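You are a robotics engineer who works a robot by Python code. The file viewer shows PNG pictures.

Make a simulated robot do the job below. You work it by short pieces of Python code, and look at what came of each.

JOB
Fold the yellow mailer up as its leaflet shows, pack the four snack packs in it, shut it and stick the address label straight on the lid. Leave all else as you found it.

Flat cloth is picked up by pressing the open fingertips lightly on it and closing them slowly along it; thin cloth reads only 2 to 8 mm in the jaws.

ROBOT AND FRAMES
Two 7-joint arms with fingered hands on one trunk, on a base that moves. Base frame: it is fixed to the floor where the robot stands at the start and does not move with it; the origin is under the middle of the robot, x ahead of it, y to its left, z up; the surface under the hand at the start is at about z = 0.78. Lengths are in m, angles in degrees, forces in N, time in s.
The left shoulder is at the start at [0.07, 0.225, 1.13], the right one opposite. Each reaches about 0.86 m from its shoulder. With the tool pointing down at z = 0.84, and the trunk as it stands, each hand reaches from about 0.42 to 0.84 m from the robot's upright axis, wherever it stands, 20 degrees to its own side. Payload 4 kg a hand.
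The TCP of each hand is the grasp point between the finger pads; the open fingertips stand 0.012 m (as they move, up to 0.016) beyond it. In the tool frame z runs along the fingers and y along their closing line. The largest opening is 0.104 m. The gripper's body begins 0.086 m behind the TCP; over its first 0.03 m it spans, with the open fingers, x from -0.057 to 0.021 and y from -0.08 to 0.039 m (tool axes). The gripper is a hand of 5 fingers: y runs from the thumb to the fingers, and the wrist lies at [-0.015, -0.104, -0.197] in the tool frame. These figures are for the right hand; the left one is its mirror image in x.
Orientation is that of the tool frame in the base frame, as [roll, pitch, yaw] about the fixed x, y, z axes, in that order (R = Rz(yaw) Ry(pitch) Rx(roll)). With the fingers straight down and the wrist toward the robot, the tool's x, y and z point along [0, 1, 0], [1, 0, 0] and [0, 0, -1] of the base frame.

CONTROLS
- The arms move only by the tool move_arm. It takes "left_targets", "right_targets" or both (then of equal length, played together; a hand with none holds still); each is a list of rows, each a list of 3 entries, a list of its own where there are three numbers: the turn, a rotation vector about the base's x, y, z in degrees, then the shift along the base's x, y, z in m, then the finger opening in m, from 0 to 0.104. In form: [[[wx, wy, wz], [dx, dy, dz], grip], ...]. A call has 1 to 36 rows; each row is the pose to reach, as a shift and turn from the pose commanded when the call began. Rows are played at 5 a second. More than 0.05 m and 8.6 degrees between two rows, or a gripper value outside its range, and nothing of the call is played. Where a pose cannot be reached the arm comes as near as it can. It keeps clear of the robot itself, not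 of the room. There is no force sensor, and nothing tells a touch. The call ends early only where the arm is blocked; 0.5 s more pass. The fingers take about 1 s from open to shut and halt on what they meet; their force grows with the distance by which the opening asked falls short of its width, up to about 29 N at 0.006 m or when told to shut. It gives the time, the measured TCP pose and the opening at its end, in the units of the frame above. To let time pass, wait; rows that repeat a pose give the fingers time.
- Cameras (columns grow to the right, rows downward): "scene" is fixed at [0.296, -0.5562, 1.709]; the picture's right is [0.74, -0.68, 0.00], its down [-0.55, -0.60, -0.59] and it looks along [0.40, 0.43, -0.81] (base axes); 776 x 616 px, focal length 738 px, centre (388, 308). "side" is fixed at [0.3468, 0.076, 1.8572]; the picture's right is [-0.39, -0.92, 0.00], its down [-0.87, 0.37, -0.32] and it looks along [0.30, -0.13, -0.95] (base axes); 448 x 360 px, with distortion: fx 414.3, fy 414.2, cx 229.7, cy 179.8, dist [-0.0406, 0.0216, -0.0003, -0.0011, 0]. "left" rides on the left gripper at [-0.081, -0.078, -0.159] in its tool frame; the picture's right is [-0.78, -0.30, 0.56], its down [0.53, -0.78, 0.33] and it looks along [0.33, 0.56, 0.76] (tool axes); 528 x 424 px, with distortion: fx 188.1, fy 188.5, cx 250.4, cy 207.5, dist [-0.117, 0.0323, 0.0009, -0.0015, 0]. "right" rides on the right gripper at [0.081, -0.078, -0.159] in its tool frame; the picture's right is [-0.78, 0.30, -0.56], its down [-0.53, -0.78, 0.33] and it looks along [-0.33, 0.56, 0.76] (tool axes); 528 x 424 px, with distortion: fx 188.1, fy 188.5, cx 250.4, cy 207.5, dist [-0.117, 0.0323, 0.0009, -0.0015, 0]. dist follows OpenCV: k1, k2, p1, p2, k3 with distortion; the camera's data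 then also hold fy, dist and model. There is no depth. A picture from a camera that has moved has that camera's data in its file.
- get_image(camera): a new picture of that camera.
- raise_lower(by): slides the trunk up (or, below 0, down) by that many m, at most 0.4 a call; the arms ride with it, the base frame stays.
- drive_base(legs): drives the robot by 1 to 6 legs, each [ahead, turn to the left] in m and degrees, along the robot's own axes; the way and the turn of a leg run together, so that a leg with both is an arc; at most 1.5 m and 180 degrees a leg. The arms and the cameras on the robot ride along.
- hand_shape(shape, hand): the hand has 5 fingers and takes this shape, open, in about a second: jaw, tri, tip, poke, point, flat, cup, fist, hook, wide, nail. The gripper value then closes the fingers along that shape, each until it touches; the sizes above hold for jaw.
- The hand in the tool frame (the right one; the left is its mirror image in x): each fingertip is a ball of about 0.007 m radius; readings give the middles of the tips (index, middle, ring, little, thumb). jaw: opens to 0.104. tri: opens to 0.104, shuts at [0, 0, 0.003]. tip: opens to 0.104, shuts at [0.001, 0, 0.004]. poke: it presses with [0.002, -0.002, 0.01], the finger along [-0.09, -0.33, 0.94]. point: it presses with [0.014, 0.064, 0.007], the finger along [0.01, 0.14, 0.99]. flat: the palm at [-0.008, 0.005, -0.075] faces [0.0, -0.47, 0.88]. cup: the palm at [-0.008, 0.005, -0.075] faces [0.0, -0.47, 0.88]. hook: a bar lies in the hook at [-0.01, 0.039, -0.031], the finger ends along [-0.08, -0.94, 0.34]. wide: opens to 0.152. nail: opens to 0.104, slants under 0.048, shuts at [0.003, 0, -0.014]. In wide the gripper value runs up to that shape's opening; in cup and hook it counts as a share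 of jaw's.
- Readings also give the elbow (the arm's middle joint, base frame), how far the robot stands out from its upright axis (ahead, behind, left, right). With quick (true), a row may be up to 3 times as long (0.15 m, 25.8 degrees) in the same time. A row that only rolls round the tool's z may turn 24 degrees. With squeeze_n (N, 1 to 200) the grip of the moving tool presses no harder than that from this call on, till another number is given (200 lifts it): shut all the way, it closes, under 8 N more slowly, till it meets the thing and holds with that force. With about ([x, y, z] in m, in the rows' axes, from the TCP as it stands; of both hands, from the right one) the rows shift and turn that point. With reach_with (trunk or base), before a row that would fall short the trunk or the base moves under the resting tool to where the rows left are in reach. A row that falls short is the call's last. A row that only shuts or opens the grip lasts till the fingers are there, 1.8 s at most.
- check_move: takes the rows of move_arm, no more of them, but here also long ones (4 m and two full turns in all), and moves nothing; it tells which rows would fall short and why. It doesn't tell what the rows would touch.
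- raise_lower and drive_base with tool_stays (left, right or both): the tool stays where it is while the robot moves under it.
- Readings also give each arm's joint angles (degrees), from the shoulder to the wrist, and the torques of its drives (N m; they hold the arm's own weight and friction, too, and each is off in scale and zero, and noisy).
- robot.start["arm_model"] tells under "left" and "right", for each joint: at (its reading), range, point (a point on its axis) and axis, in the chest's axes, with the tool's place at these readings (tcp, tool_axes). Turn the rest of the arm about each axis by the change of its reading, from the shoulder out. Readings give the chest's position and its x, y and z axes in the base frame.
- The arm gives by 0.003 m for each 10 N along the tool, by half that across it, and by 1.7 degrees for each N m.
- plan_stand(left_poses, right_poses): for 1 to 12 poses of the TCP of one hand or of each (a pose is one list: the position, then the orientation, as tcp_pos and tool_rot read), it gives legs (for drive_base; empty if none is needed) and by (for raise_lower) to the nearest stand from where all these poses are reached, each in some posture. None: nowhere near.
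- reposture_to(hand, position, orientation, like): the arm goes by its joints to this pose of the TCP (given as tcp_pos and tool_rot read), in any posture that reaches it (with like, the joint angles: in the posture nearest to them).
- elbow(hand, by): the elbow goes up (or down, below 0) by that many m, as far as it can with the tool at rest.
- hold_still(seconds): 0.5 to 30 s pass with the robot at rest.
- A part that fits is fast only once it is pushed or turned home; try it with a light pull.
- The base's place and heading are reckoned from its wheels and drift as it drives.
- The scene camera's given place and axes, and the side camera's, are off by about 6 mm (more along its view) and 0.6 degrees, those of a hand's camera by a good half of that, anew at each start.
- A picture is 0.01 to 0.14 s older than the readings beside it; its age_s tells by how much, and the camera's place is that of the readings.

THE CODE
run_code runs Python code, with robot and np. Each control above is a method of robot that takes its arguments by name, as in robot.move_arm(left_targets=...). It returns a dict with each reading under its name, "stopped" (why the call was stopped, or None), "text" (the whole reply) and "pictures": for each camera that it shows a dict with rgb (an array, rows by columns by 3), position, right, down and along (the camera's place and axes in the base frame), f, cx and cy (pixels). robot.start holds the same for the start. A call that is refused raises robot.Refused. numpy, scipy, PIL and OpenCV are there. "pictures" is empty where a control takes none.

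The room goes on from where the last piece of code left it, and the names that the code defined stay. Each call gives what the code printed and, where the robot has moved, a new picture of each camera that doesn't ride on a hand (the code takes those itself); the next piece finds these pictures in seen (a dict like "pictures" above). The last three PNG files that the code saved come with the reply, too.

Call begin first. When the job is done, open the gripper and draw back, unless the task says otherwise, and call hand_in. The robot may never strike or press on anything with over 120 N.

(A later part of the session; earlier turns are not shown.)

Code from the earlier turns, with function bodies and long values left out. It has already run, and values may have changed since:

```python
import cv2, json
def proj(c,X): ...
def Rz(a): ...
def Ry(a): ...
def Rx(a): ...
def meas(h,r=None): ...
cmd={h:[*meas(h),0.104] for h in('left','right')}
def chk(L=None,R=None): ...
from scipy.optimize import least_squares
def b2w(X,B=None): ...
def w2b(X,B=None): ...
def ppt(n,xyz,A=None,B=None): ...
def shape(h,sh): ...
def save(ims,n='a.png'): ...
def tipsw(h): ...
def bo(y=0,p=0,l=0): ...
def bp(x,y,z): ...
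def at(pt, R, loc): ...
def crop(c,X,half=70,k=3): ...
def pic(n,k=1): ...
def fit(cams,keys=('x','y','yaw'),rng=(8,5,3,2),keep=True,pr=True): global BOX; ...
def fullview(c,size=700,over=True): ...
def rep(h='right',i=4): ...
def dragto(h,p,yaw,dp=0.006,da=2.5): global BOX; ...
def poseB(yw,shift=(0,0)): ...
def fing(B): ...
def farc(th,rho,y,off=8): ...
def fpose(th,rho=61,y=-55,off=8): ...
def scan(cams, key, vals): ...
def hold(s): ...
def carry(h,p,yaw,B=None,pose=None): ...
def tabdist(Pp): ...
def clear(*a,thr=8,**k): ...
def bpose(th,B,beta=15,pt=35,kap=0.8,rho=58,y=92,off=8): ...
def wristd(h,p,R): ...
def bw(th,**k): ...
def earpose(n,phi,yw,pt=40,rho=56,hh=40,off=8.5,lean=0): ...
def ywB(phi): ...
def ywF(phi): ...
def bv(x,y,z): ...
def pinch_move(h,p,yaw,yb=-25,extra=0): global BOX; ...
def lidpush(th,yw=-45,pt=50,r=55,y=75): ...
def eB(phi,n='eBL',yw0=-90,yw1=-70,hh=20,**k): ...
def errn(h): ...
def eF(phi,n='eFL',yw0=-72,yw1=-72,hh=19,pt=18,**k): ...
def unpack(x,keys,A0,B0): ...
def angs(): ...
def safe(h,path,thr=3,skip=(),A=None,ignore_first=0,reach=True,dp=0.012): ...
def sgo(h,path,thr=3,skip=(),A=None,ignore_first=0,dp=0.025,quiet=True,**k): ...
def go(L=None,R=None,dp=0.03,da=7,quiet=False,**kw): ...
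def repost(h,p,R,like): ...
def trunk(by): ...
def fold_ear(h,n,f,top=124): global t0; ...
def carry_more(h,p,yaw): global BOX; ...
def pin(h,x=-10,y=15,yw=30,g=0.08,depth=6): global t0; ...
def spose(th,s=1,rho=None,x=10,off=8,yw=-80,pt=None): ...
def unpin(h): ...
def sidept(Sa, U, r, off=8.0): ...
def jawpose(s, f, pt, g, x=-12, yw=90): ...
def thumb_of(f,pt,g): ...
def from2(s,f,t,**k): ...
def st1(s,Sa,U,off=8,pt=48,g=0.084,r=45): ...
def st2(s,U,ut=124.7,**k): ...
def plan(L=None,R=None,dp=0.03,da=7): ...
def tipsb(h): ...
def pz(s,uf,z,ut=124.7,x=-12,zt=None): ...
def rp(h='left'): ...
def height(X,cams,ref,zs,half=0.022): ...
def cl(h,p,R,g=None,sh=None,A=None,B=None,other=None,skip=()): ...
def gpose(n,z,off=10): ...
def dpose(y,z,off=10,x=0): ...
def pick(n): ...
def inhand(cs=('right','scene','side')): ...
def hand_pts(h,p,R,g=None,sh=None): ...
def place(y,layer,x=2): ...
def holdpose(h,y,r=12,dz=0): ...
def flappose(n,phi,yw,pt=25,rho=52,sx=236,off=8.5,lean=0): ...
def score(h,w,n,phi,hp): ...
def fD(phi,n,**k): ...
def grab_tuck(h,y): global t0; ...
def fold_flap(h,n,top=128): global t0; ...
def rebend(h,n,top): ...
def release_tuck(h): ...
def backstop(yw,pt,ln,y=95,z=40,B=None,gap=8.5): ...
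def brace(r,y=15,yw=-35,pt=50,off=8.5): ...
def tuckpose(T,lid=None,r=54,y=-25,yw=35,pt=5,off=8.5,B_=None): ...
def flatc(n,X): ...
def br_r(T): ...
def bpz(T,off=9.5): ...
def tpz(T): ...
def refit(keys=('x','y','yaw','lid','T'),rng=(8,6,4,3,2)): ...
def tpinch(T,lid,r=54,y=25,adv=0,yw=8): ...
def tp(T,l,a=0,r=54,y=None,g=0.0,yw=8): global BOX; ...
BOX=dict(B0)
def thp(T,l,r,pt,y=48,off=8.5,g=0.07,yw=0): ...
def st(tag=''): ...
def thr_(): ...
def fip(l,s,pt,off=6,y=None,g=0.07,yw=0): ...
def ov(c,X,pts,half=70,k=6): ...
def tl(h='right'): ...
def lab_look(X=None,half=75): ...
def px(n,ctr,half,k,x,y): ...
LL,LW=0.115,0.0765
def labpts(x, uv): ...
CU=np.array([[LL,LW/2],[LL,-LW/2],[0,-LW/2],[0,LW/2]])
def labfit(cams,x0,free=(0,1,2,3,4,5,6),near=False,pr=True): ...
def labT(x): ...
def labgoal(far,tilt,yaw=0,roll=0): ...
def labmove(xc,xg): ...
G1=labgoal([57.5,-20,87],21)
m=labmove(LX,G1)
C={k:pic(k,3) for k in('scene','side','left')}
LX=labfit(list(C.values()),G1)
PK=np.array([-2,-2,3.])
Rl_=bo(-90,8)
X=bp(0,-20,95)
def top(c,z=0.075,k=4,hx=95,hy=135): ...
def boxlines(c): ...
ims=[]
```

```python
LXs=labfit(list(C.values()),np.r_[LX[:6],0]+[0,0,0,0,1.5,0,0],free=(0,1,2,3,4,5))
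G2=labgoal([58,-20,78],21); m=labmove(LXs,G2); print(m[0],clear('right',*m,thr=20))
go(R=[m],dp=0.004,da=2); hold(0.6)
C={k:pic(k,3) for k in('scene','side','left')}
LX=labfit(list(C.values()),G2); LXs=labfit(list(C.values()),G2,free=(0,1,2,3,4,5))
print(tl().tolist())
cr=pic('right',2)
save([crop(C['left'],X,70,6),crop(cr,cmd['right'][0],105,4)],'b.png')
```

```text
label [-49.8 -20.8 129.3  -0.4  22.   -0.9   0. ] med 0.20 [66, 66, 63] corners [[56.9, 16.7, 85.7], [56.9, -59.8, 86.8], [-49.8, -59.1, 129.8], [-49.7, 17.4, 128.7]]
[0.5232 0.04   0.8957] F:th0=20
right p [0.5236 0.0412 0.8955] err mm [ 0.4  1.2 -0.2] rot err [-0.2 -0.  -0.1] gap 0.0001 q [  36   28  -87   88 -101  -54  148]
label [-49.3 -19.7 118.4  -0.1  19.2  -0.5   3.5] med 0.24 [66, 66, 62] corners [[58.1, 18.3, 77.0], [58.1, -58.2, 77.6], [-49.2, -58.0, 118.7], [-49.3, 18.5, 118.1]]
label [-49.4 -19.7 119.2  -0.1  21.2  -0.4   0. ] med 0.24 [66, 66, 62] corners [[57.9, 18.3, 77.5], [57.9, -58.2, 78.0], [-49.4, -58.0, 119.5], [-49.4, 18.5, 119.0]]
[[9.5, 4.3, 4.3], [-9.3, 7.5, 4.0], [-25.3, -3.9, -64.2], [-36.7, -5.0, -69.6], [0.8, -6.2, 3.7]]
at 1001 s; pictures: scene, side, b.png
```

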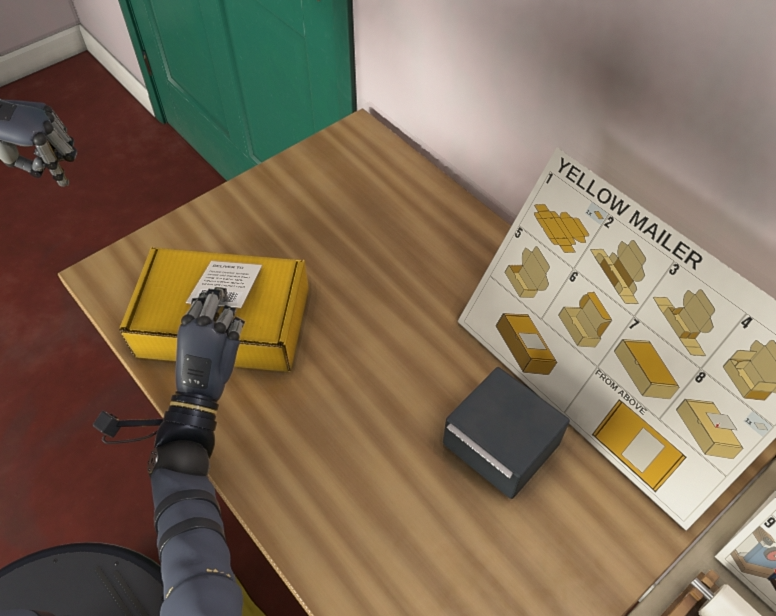

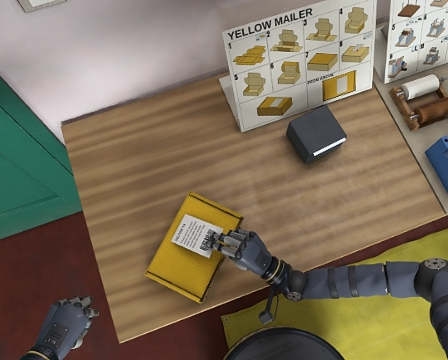

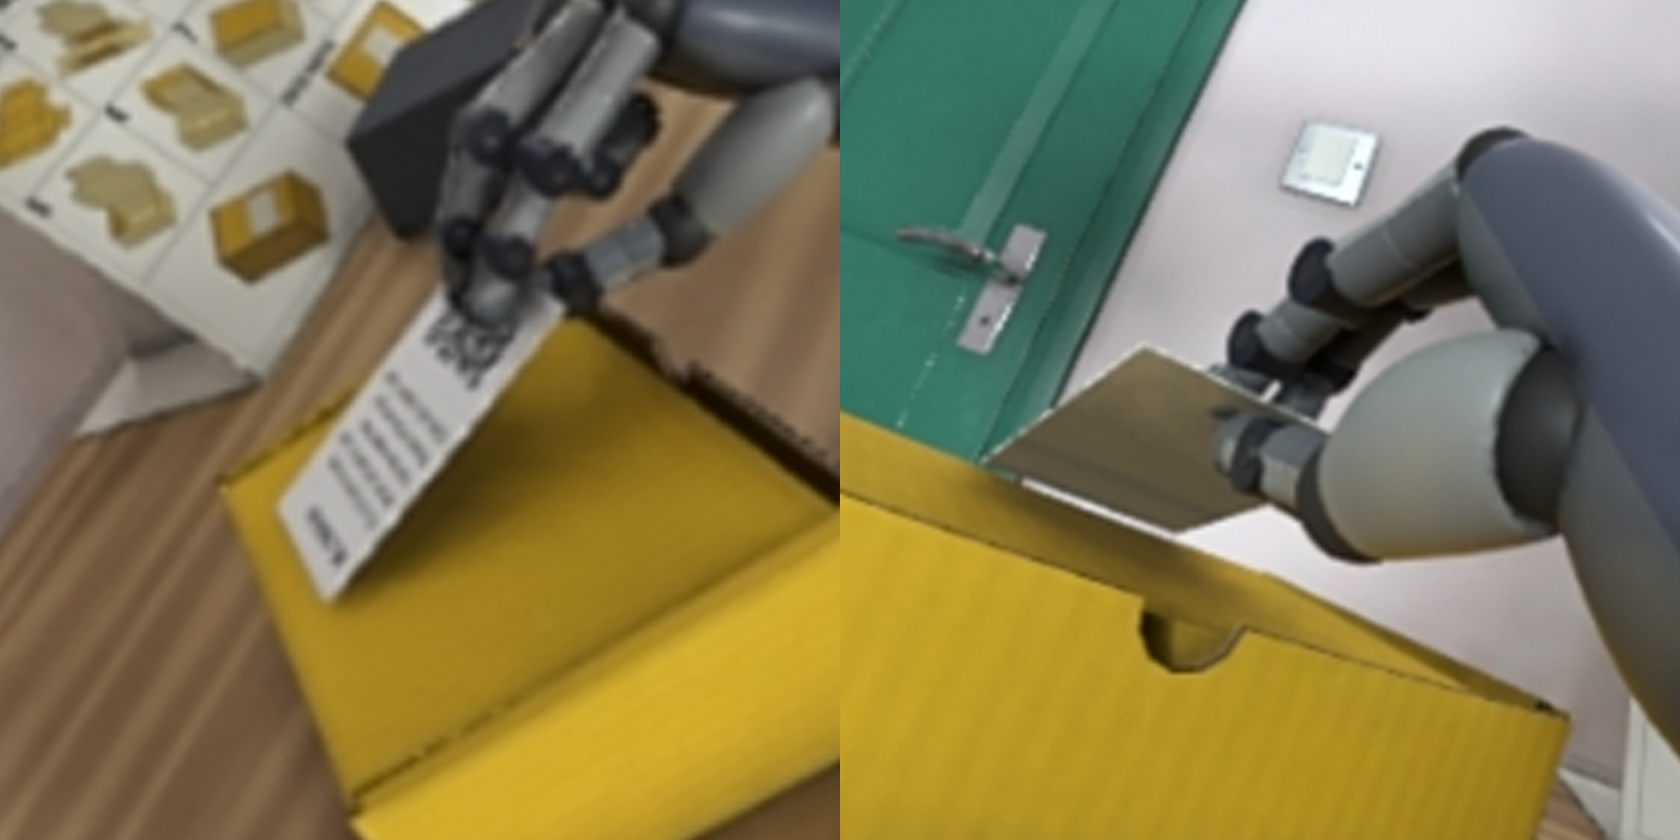

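```python
p,R,g=cmd['right']
Rr=lambda d:Rz(BOX['yaw'])@Ry(-d)@Rz(-BOX['yaw'])
w=[(p+bv(0,0,-5),R,0.0),(p+bv(-2.4,0,-12),Rr(1.5)@R,0.0),(p+bv(-4.3,0,-19),Rr(3)@R,0.0)]
for q in w: print(np.round(w2b(q[0])*1000,1),clear('right',*q,thr=20))
print(chk(R=w)[:100])
go(R=w[:1],dp=0.002,quiet=True); hold(0.5)
C={k:pic(k,2) for k in('scene','side','left')}; LX=labfit(list(C.values()),LX+[0,0,-5,0,0,0,0])
go(R=w[1:],dp=0.003); hold(0.5)
C={k:pic(k,3) for k in('scene','side','left')}; LX=labfit(list(C.values()),np.array([-53.5,-20,103,0,20,0,-10]))
cr=pic('right',2)
save([crop(C['left'],X,70,6),crop(cr,cmd['right'][0],105,4)],'b.png')
```

```text
[-40.9 -19.5 111.2] F:th0=15
[-43.3 -19.5 104.2] F:th1=9 lid:th1=13 T:th1=13 table:wrist=19
[-45.2 -19.5  97.2] F:th1=2 lid:th1=6 T:th1=6 table:wrist=8
every row is in reach
right fingertips at the last pose, as now bent (base frame): [[0.518, 0.047, 0
label [-49.6 -20.  112.4  -0.1  17.   -0.6   4.3] med 0.24 [66, 66, 63] corners [[58.9, 18.0, 74.2], [59.0, -58.5, 74.9], [-49.6, -58.3, 112.8], [-49.7, 18.2, 112.1]]
right p [0.5189 0.0367 0.8777] err mm [-1.  -0.5  1. ] rot err [0.  0.3 0.1] gap 0.0001 q [  34   25  -89   81 -106  -60  154]
label [-54.1 -19.7  97.5  -0.2   9.3  -0.1   4.7] med 0.21 [66, 66, 63] corners [[58.6, 18.1, 74.3], [58.3, -58.4, 74.4], [-54.3, -58.0, 97.6], [-54.0, 18.5, 97.5]]
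at 1004 s; pictures: scene, side, b.png
```

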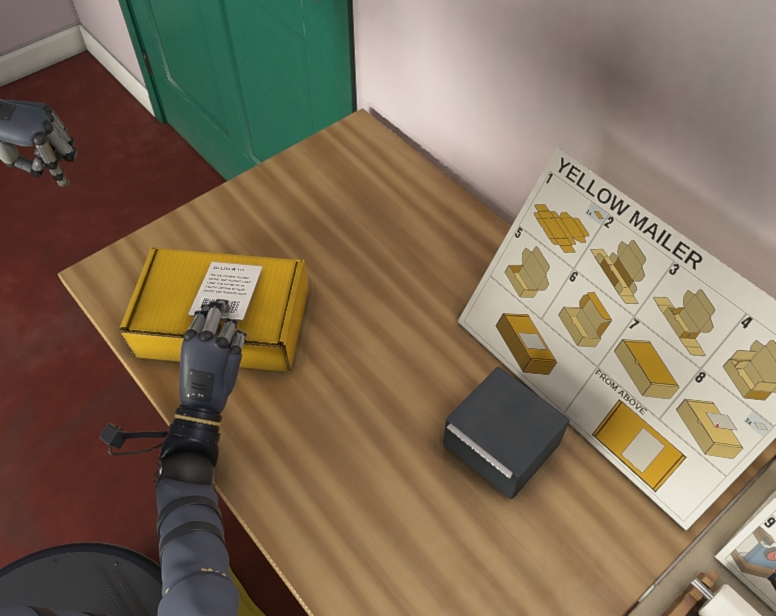

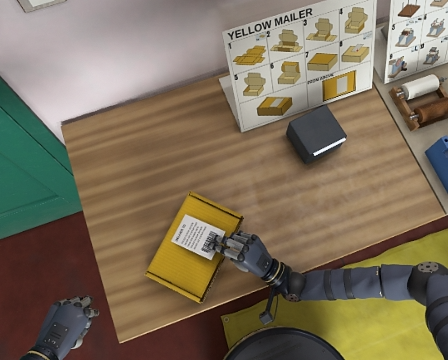

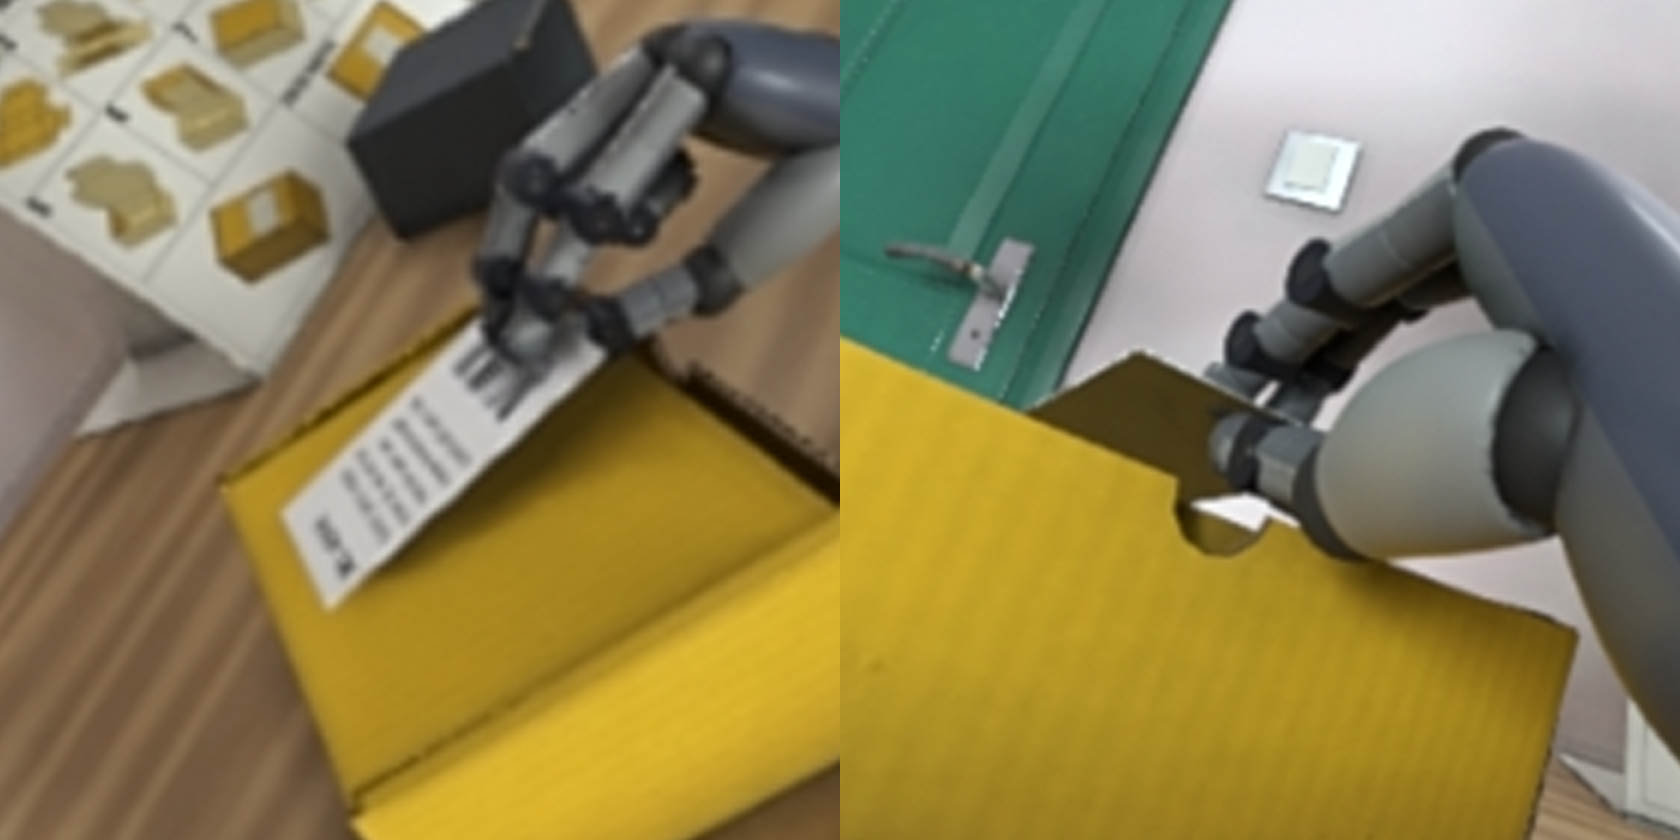

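```python
PK=tl('left')[0].copy(); print(PK)
Rl_=bo(-90,8)
def lp(x,y,z,R=None): 
    R=Rl_ if R is None else R
    return (at(bp(x,y,z),R,PK),R,None)
sgo('left',[lp(55,70,150),lp(50,-20,115),lp(50,-20,95)],thr=8,quiet=False)
print(np.round(w2b(tipsw('left')[0])*1000,1))
e=w2b(tipsw('left')[0])*1000-[50,-20,95]
for z in (86,83,81,79,77.5):
    go(L=[lp(50-e[0],-20-e[1],z)],dp=0.003,quiet=True); print(z,np.round(w2b(tipsw('left')[0])*1000,1),np.round((meas('left')[0]-cmd['left'][0])*1000,1))
C={k:pic(k,3) for k in('scene','side','left')}
save([crop(C['left'],X,105,4),crop(C['scene'],X,105,4)],'b.png')
```

```text
[-2.6 -0.6  2.9]
left p [0.5944 0.1021 0.8773] err mm [ 0.7  0.8 -0.2] rot err [-0.1  0.   0. ] gap 0.0 q [  44   35  -52   91 -119   52  170]
[ 51.  -19.9  94.8]
86 [ 49.8 -20.4  85.3] [ 0.7  0.4 -0.7]
83 [ 49.4 -19.5  85.1] [0.7 0.5 2.1]
81 [ 51.1 -19.4  84.7] [1.  0.5 4. ]
79 [ 51.  -19.7  84.8] [1.1 0.3 6.1]
77.5 [ 50.  -20.1  84.5] [0.6 0.7 7.3]
at 1011 s; pictures: scene, side, b.png
```

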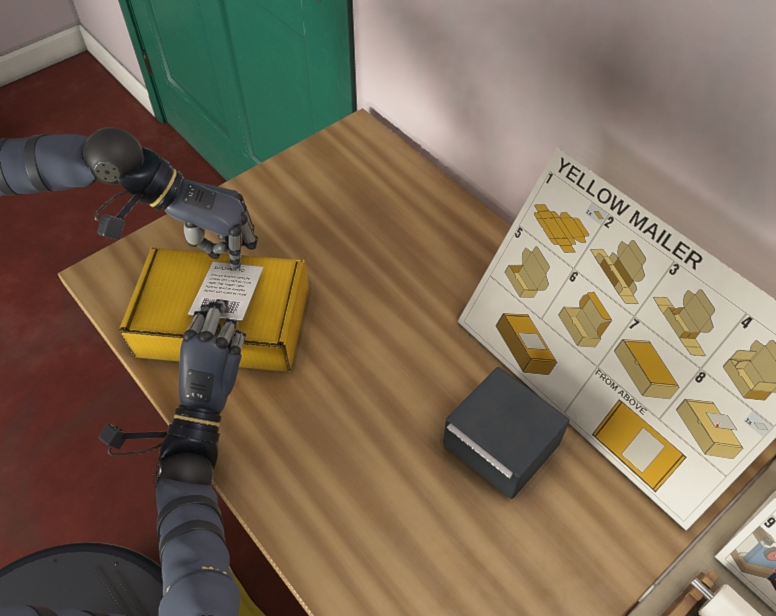

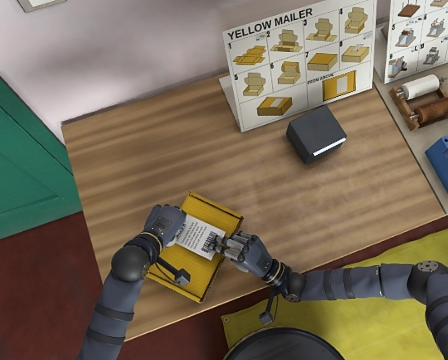

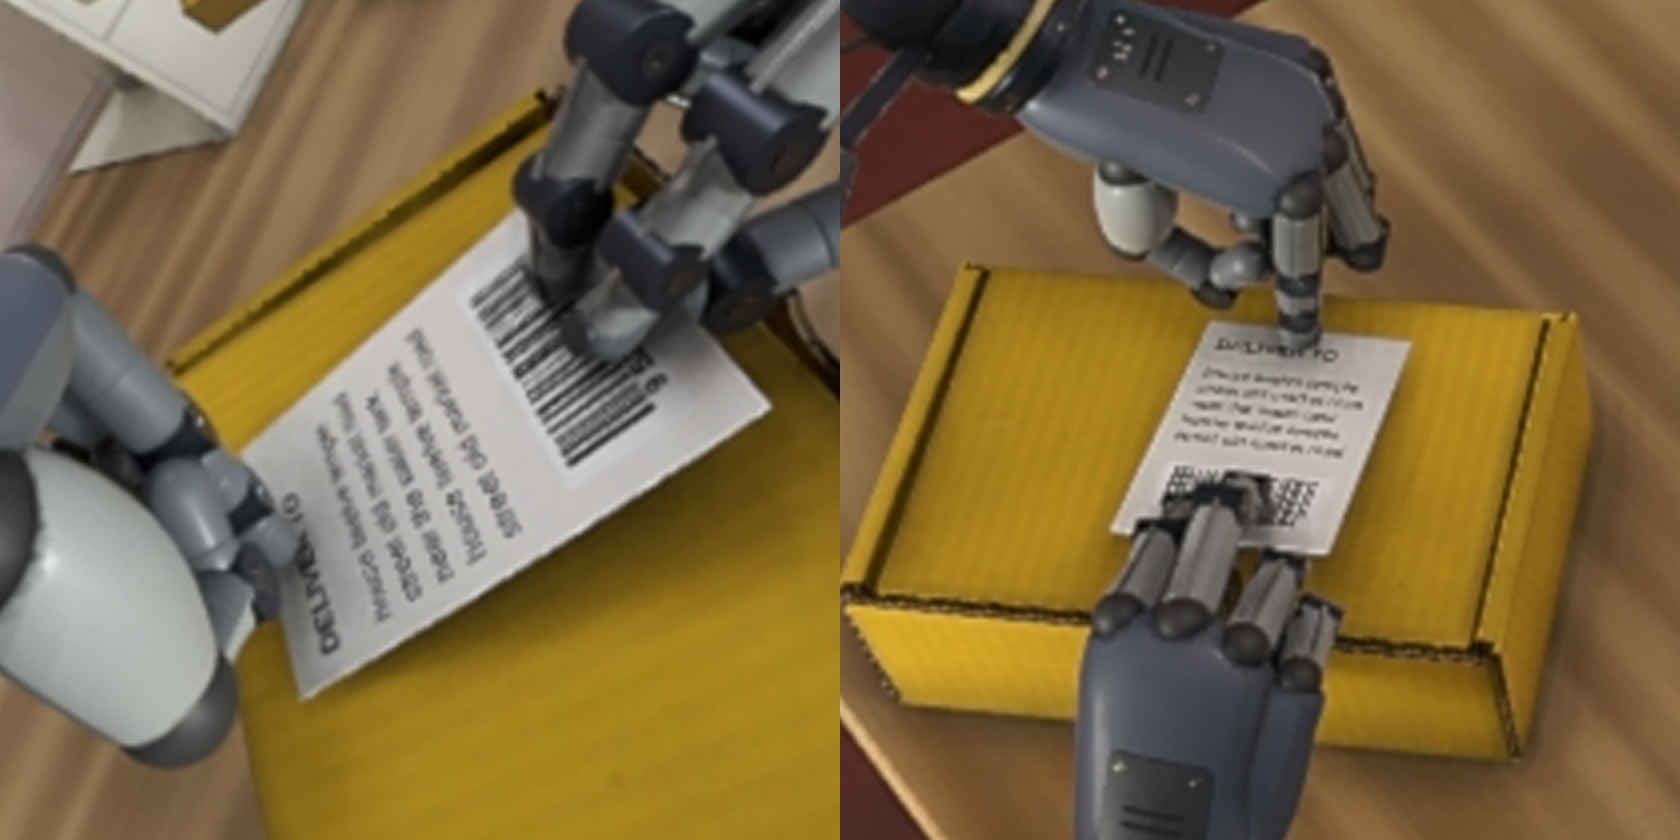

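```python
ex,ey=e[0],e[1]
go(L=[lp(50-ex,-20-ey,81)],dp=0.003,quiet=True)
p,R,g=cmd['right']
go(R=[(p+bv(0.5,0,3),R,0.0)],dp=0.003,quiet=True)
go(R=[(p+bv(0.5,0,5),R,0.010)],dp=0.003,quiet=True); hold(0.6)
print(tl().tolist(),np.round(w2b(tipsw('left')[0])*1000,1))
C={k:pic(k,2) for k in('scene','side','left')}; LX=labfit(list(C.values()),np.array([-54,-20,97,0,11.5,0,0]),free=(0,1,2,3,4,5))
a=crop(C['left'],X,105,4)
go(R=[(p+bv(-8,0,5),R,0.010),(p+bv(-20,0,5),R,0.010)],dp=0.002,quiet=True); hold(0.6)
print(np.round(w2b(tipsw('right')[4])*1000,1),np.round(w2b(tipsw('left')[0])*1000,1))
C={k:pic(k,2) for k in('scene','side','left')}
save([a,crop(C['left'],X,105,4)],'b.png'); save([crop(C['scene'],X,105,4),crop(pic('right'),cmd['right'][0],105,4)],'a.png')
```

```text
[[9.2, 12.2, 3.8], [-9.3, 12.0, 3.9], [-24.4, -7.7, -56.4], [-35.5, -8.9, -64.2], [-0.9, -12.1, 1.7]] [ 49.6 -23.2  85. ]
label [-55.3 -19.   99.1  -1.3  12.1   0.    0. ] med 0.14 [53, 43, 41] corners [[58.0, 16.7, 74.9], [56.2, -59.8, 74.9], [-56.2, -57.2, 99.1], [-54.4, 19.2, 99.1]]
[-65.  -17.6  87.2] [ 49.9 -18.4  84.3]
at 1018 s; pictures: scene, side, b.png, a.png
```

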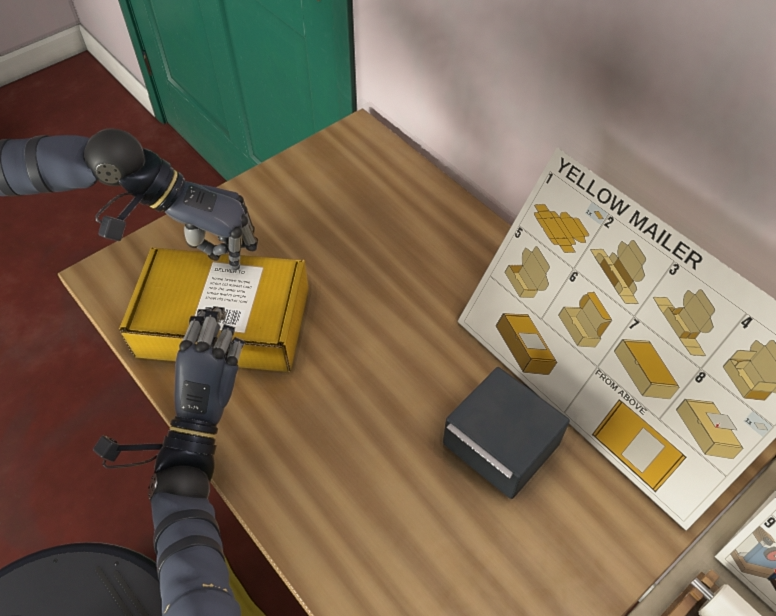

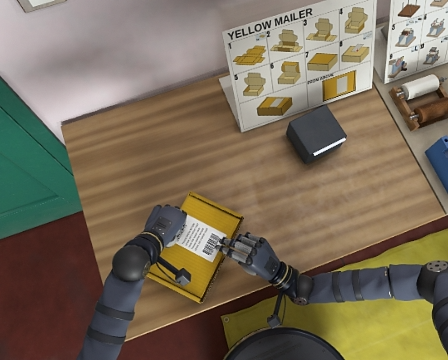

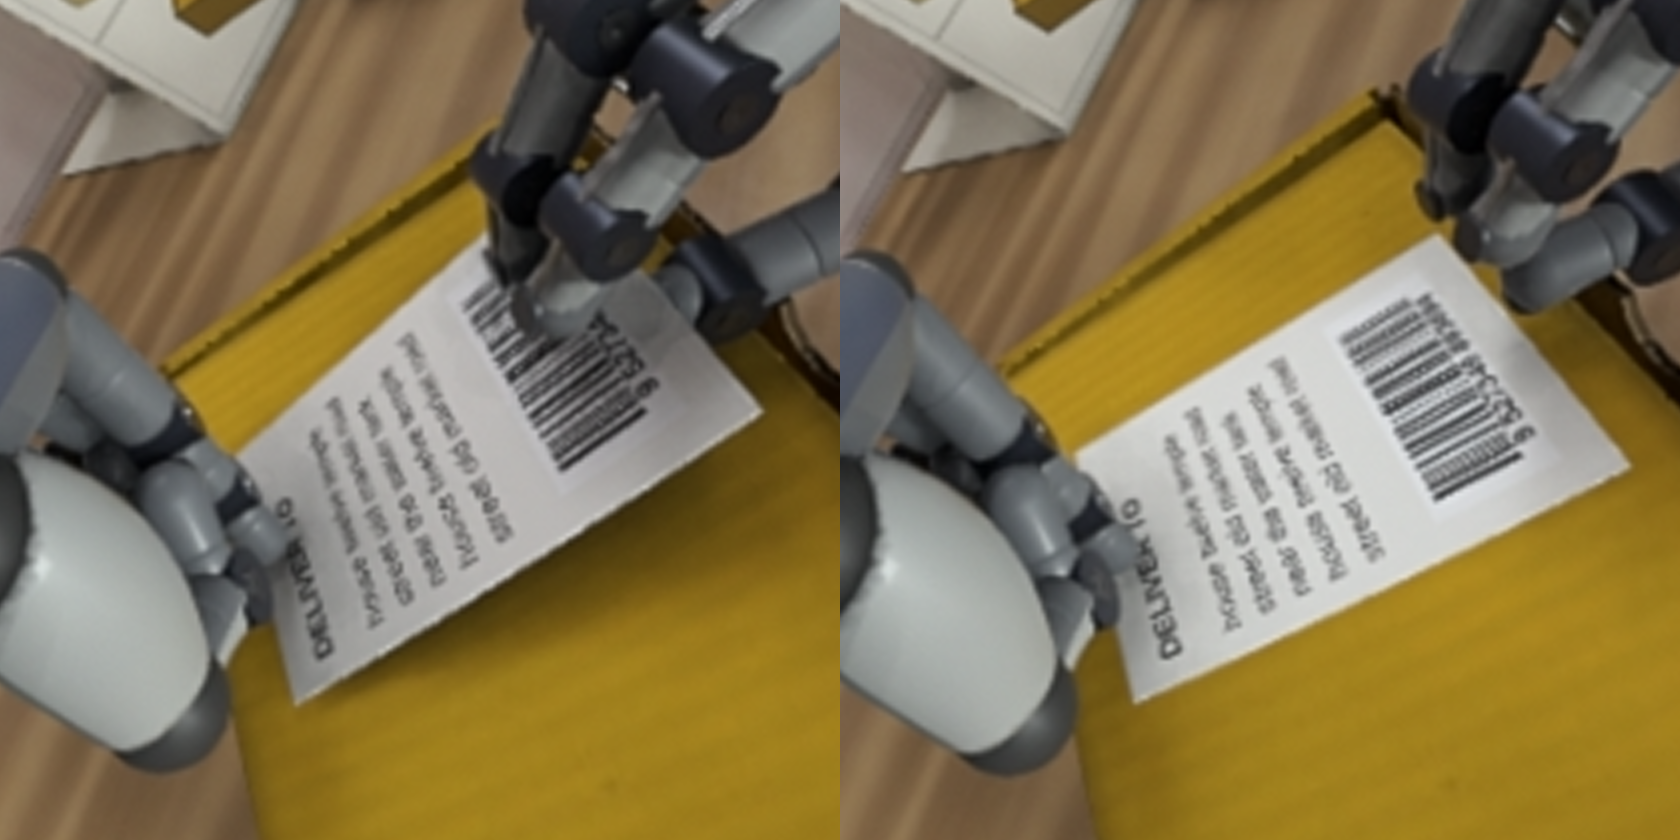

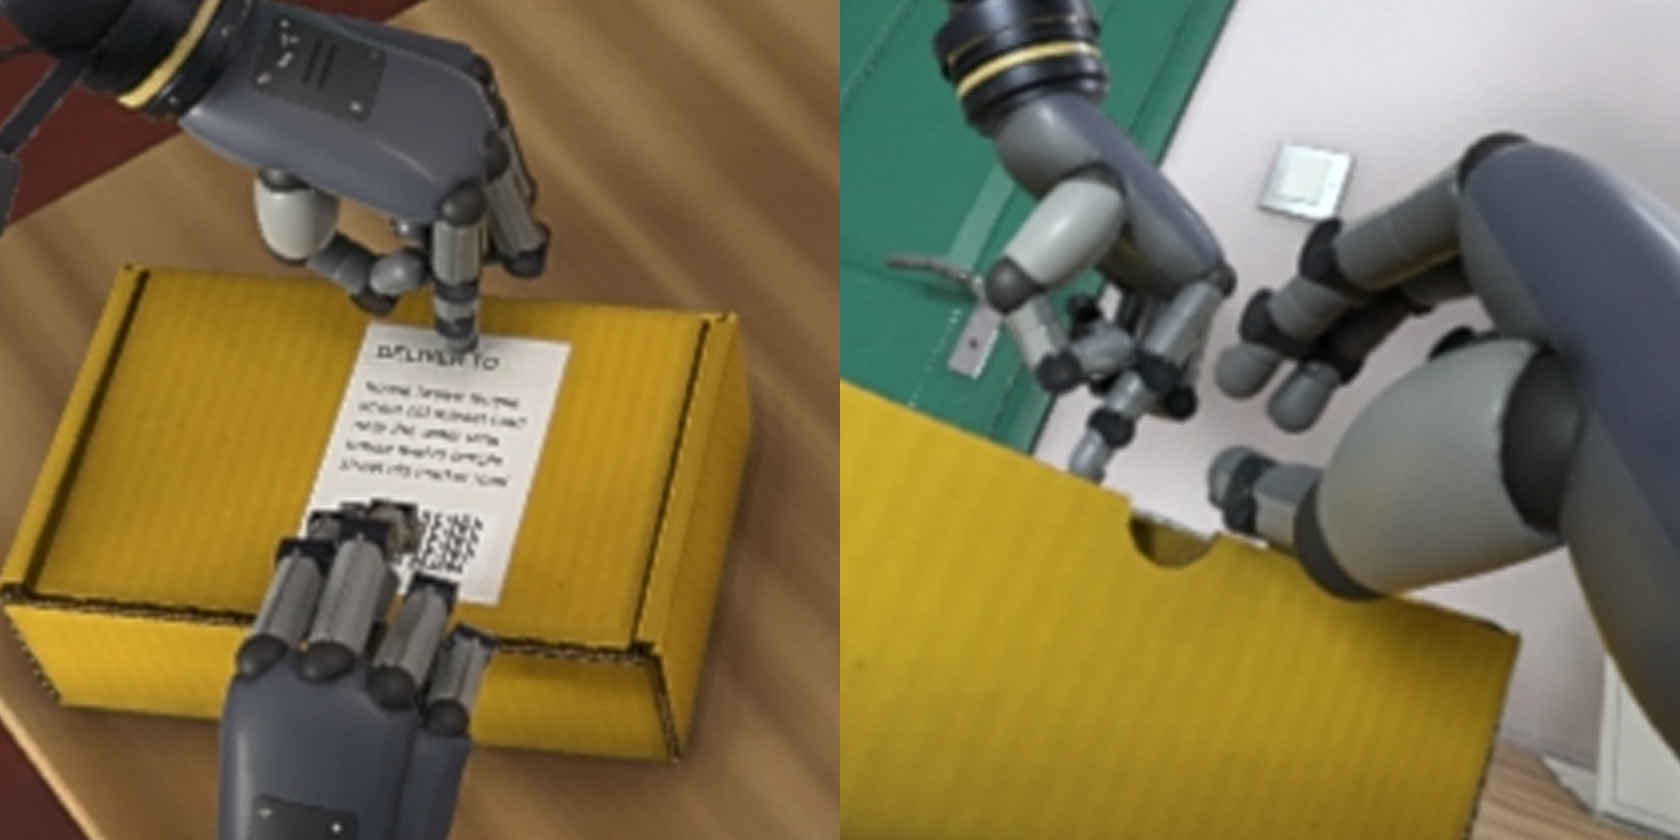

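```python
p,R,g=cmd['right']
go(R=[(p+bv(-5,0,15),R,0.010),(p+bv(-25,-10,60),Rr(-10)@R,0.010)],dp=0.008,quiet=True)
sgo('right',[(bp(-130,-140,170),bo(-5,35),0.03)],thr=8,squeeze_n=200)
C={k:pic(k,3) for k in('scene','side','left','right')}
fit(list(C.values()),('x','y','yaw'),rng=(4,3,2),keep=False)
LX=labfit(list(C.values()),np.array([-57,-20,73,0,-1,0,0]),free=(0,1,2,3,4,5),near=True)
for k in('scene','side'): print(k,boxlines(C[k])); labfit([C[k]],LX,free=(0,1,3),near=True)
save([top(C['scene'],z=0.074,k=3)[0],top(C['side'],z=0.074,k=3)[0]],'a.png')
save([fullview(C['right'],700,False),fullview(C['left'],700,False)],'b.png')
```

```text
fit [0.5403 0.0805] yaw 41.4 {} med 0.52 n 1680
label [-57.7 -18.7  71.   -1.7  -2.    0.1   0. ] med 0.24 [82, 65, 72, 84] corners [[58.3, 16.1, 75.2], [56.1, -60.4, 75.1], [-58.8, -56.9, 71.0], [-56.5, 19.5, 71.1]]
code140:10: RuntimeWarning: invalid value encountered in divide
  w=np.maximum(np.median(v,1,keepdims=True)-v-5,0)**2; yy=(w*ys[j]).sum(1)/w.sum(1); a=np.polyfit(xs[i],yy,1); out[nm]=(round(np.degrees(a[0]),2),round(a[1],1))
scene {'Lgap': (np.float64(0.5), np.float64(106.0)), 'Rgap': (np.float64(nan), np.float64(nan)), 'back': (np.float64(0.08), np.float64(75.7))}
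label [-58.2 -18.2  71.   -1.7  -2.    0.1   0. ] med 0.16 [83] corners [[57.8, 16.6, 75.2], [55.5, -59.8, 75.1], [-59.3, -56.4, 71.0], [-57.1, 20.0, 71.1]]
code140:12: RuntimeWarning: invalid value encountered in divide
  xx=(g*xs[i][1:-1,None]).sum(0)/g.sum(0); so=least_squares(lambda a:a[0]*ys[j]+a[1]-xx,[0,76],loss='cauchy',f_scale=0.4); out['back']=(round(-np.degrees(so.x[0]),2),round(so.x[1],1))
Traceback (most recent call last):
  File "code145", line 7, in <module>
    for k in('scene','side'): print(k,boxlines(C[k])); labfit([C[k]],LX,free=(0,1,3),near=True)
                                      ~~~~~~~~^^^^^^
  File "code140", line 12, in boxlines
    xx=(g*xs[i][1:-1,None]).sum(0)/g.sum(0); so=least_squares(lambda a:a[0]*ys[j]+a[1]-xx,[0,76],loss='cauchy',f_scale=0.4); out['back']=(round(-np.degrees(so.x[0]),2),round(so.x[1],1))
                                                ~~~~~~~~~~~~~^^^^^^^^^^^^^^^^^^^^^^^^^^^^^^^^^^^^^^^^^^^^^^^^^^^^^^^^^^^^^^
ValueError: Residuals are not finite in the initial point.
at 1022 s; pictures: scene, side
```

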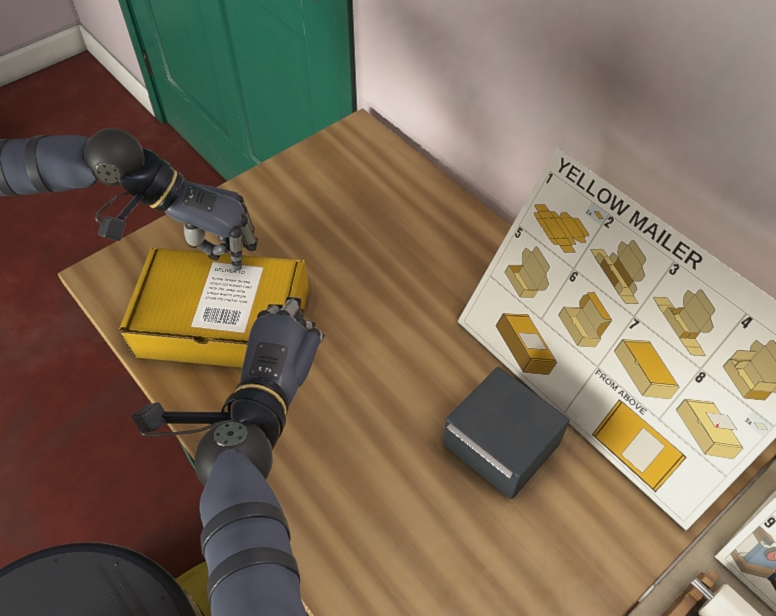

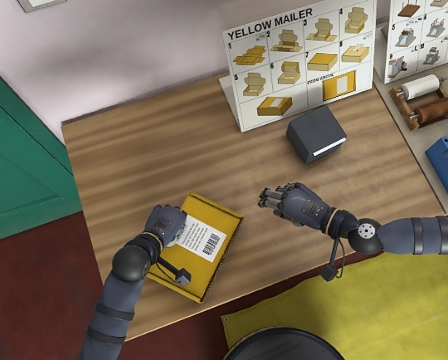

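```python
shape('right','poke'); hold(0.5)
PKR=tl('right')[0].copy(); print(PKR)
Rr_=bo(5,18)
def rp(x,y,z,R=None):
    R=Rr_ if R is None else R
    return (at(bp(x,y,z),R,PKR),R,None)
for z in (110,80): print(clear('right',*rp(-45,-19,z)[:2],0.104,thr=25))
sgo('right',[rp(-55,-40,130),rp(-45,-19,100),rp(-45,-19,88)],thr=6,quiet=False)
print(np.round(w2b(tipsw('right')[0])*1000,1))
C={k:pic(k,2) for k in('scene','side','left','right')}
save([top(C['scene'],z=0.074,k=3)[0],top(C['side'],z=0.074,k=3)[0]],'a.png')
save([fullview(C['right'],700,False),fullview(C['left'],700,False)],'b.png')
```

```text
[ 3.2 -0.2  3.8]

F:th1=21 lid:ix2=1 T:th1=22
right p [0.5218 0.0361 0.8706] err mm [ 0.4  1.3 -0.6] rot err [0.3 0.1 0. ] gap 0.0 q [  80   28 -114  104   10  -32   81]
[-43.6 -19.2  88.2]
at 1026 s; pictures: scene, side, a.png, b.png
```

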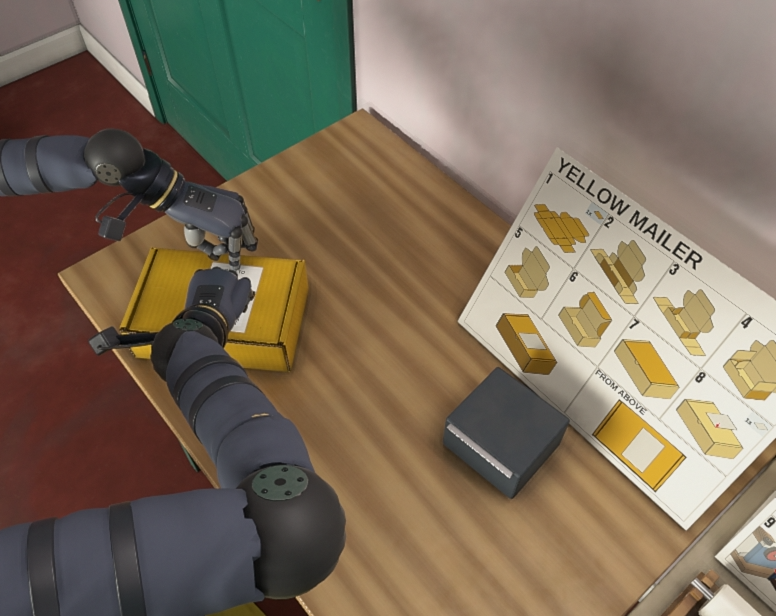

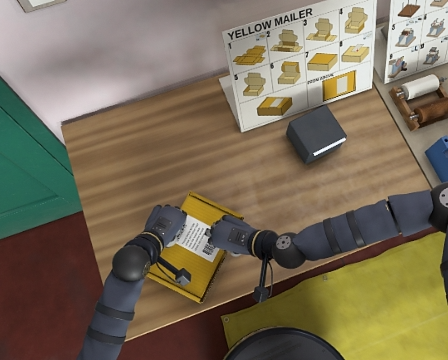

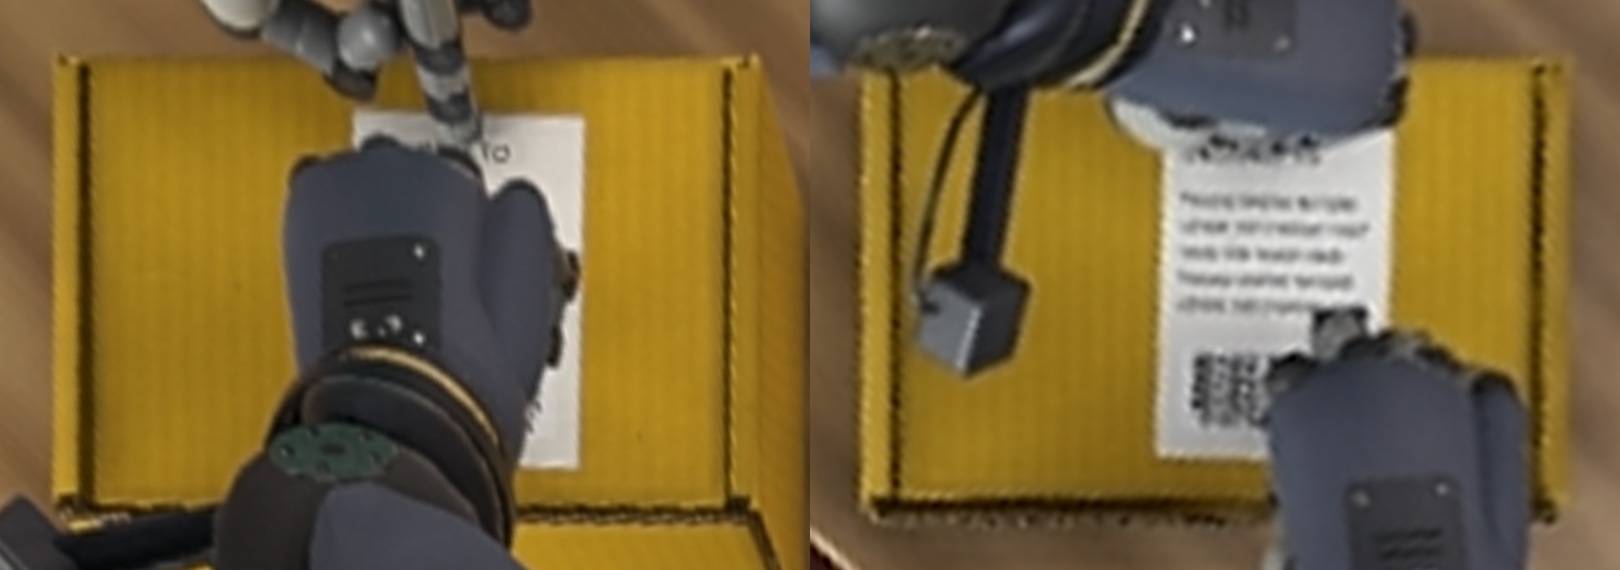

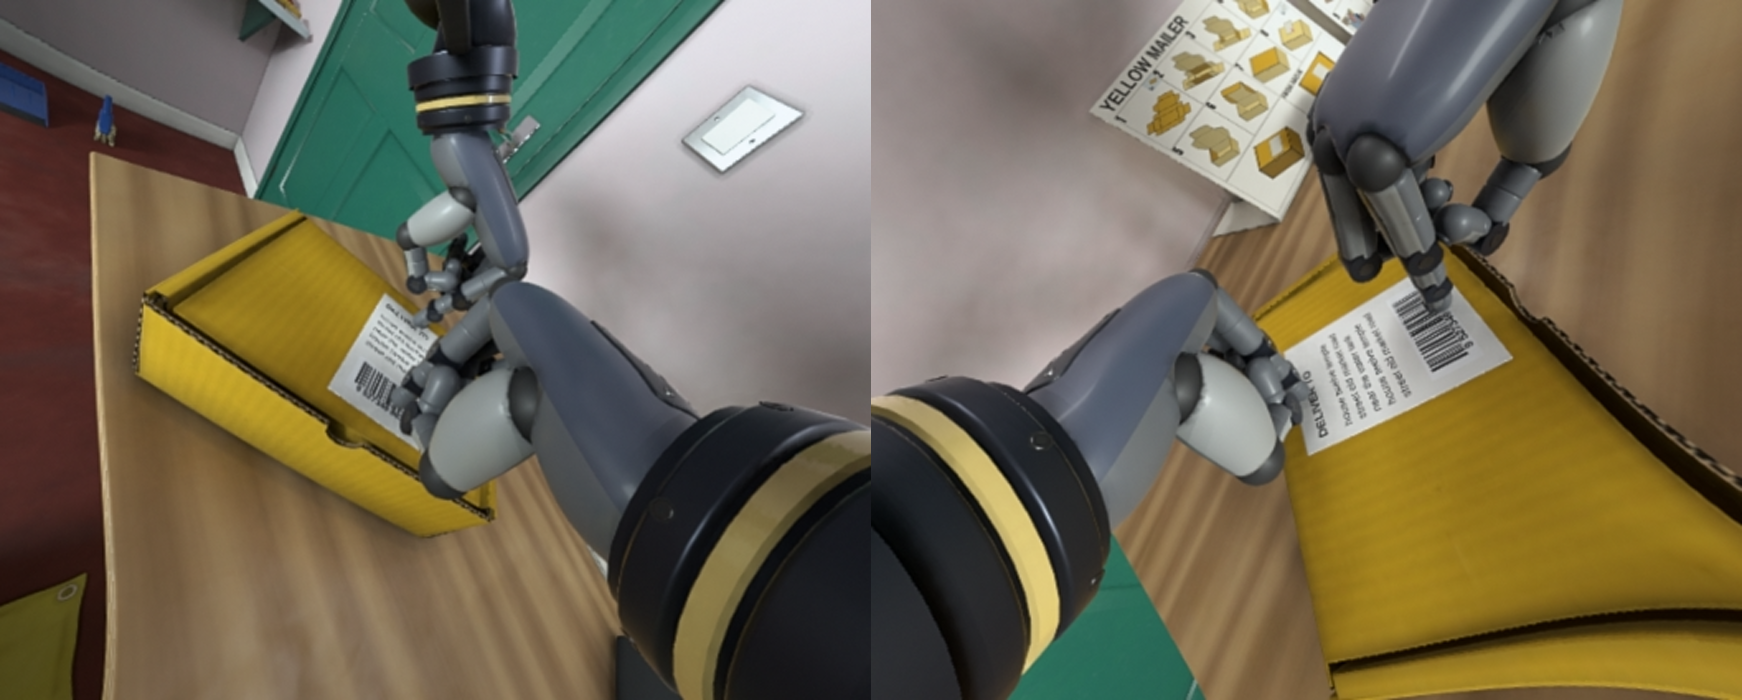

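```python
def lab_state(tag=''):
    C={k:pic(k,2) for k in('scene','side','left','right')}
    fit([C['scene'],C['side'],C['left']],('x','y','yaw'),rng=(4,3,2),keep=False)
    x=labfit([C['scene'],C['side'],C['left']],LX,free=(0,1,3),near=True)
    return C,x
C0,_=lab_state()
e0=(meas('right')[0]-cmd['right'][0])[2]*1000
for z in (83,81,80,79,78,77,76):
    go(R=[rp(-45,-19,z)],dp=0.003,quiet=True); ez=(meas('right')[0]-cmd['right'][0])[2]*1000
    print(z,np.round(w2b(tipsw('right')[0])*1000,1),round(ez,1))
    if ez>1.6: break
zc=z
go(R=[rp(-45,-22,zc)],dp=0.001,quiet=True); print(np.round(w2b(tipsw('right')[0])*1000,1))
C1,_=lab_state()
save([crop(C0['left'],X,105,4),crop(C1['left'],X,105,4)],'b.png')
```

```text
fit [0.5405 0.0807] yaw 41.4 {} med 0.54 n 1097
label [-57.5 -19.3  71.   -1.6  -2.    0.1   0. ] med 0.40 [40, 46, 63] corners [[58.4, 15.6, 75.2], [56.2, -60.8, 75.1], [-58.6, -57.5, 71.0], [-56.4, 18.9, 71.1]]
83 [-43.3 -19.1  83.5] -0.3
81 [-44.6 -19.4  82.1] 0.3
80 [-44.5 -19.6  81. ] 0.2
79 [-44.9 -20.3  79. ] -0.8
78 [-46.  -20.   78.3] -0.3
77 [-44.7 -20.5  79.1] 0.7
76 [-44.  -19.7  78.9] 2.2
[-44.8 -20.6  78. ]
fit [0.541  0.0811] yaw 41.3 {} med 0.53 n 1095
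label [-57.9 -19.7  71.   -1.4  -2.    0.1   0. ] med 0.43 [36, 45, 54] corners [[57.9, 15.7, 75.2], [56.1, -60.8, 75.1], [-58.8, -58.0, 71.0], [-57.0, 18.5, 71.1]]
at 1032 s; pictures: scene, side, b.png
```

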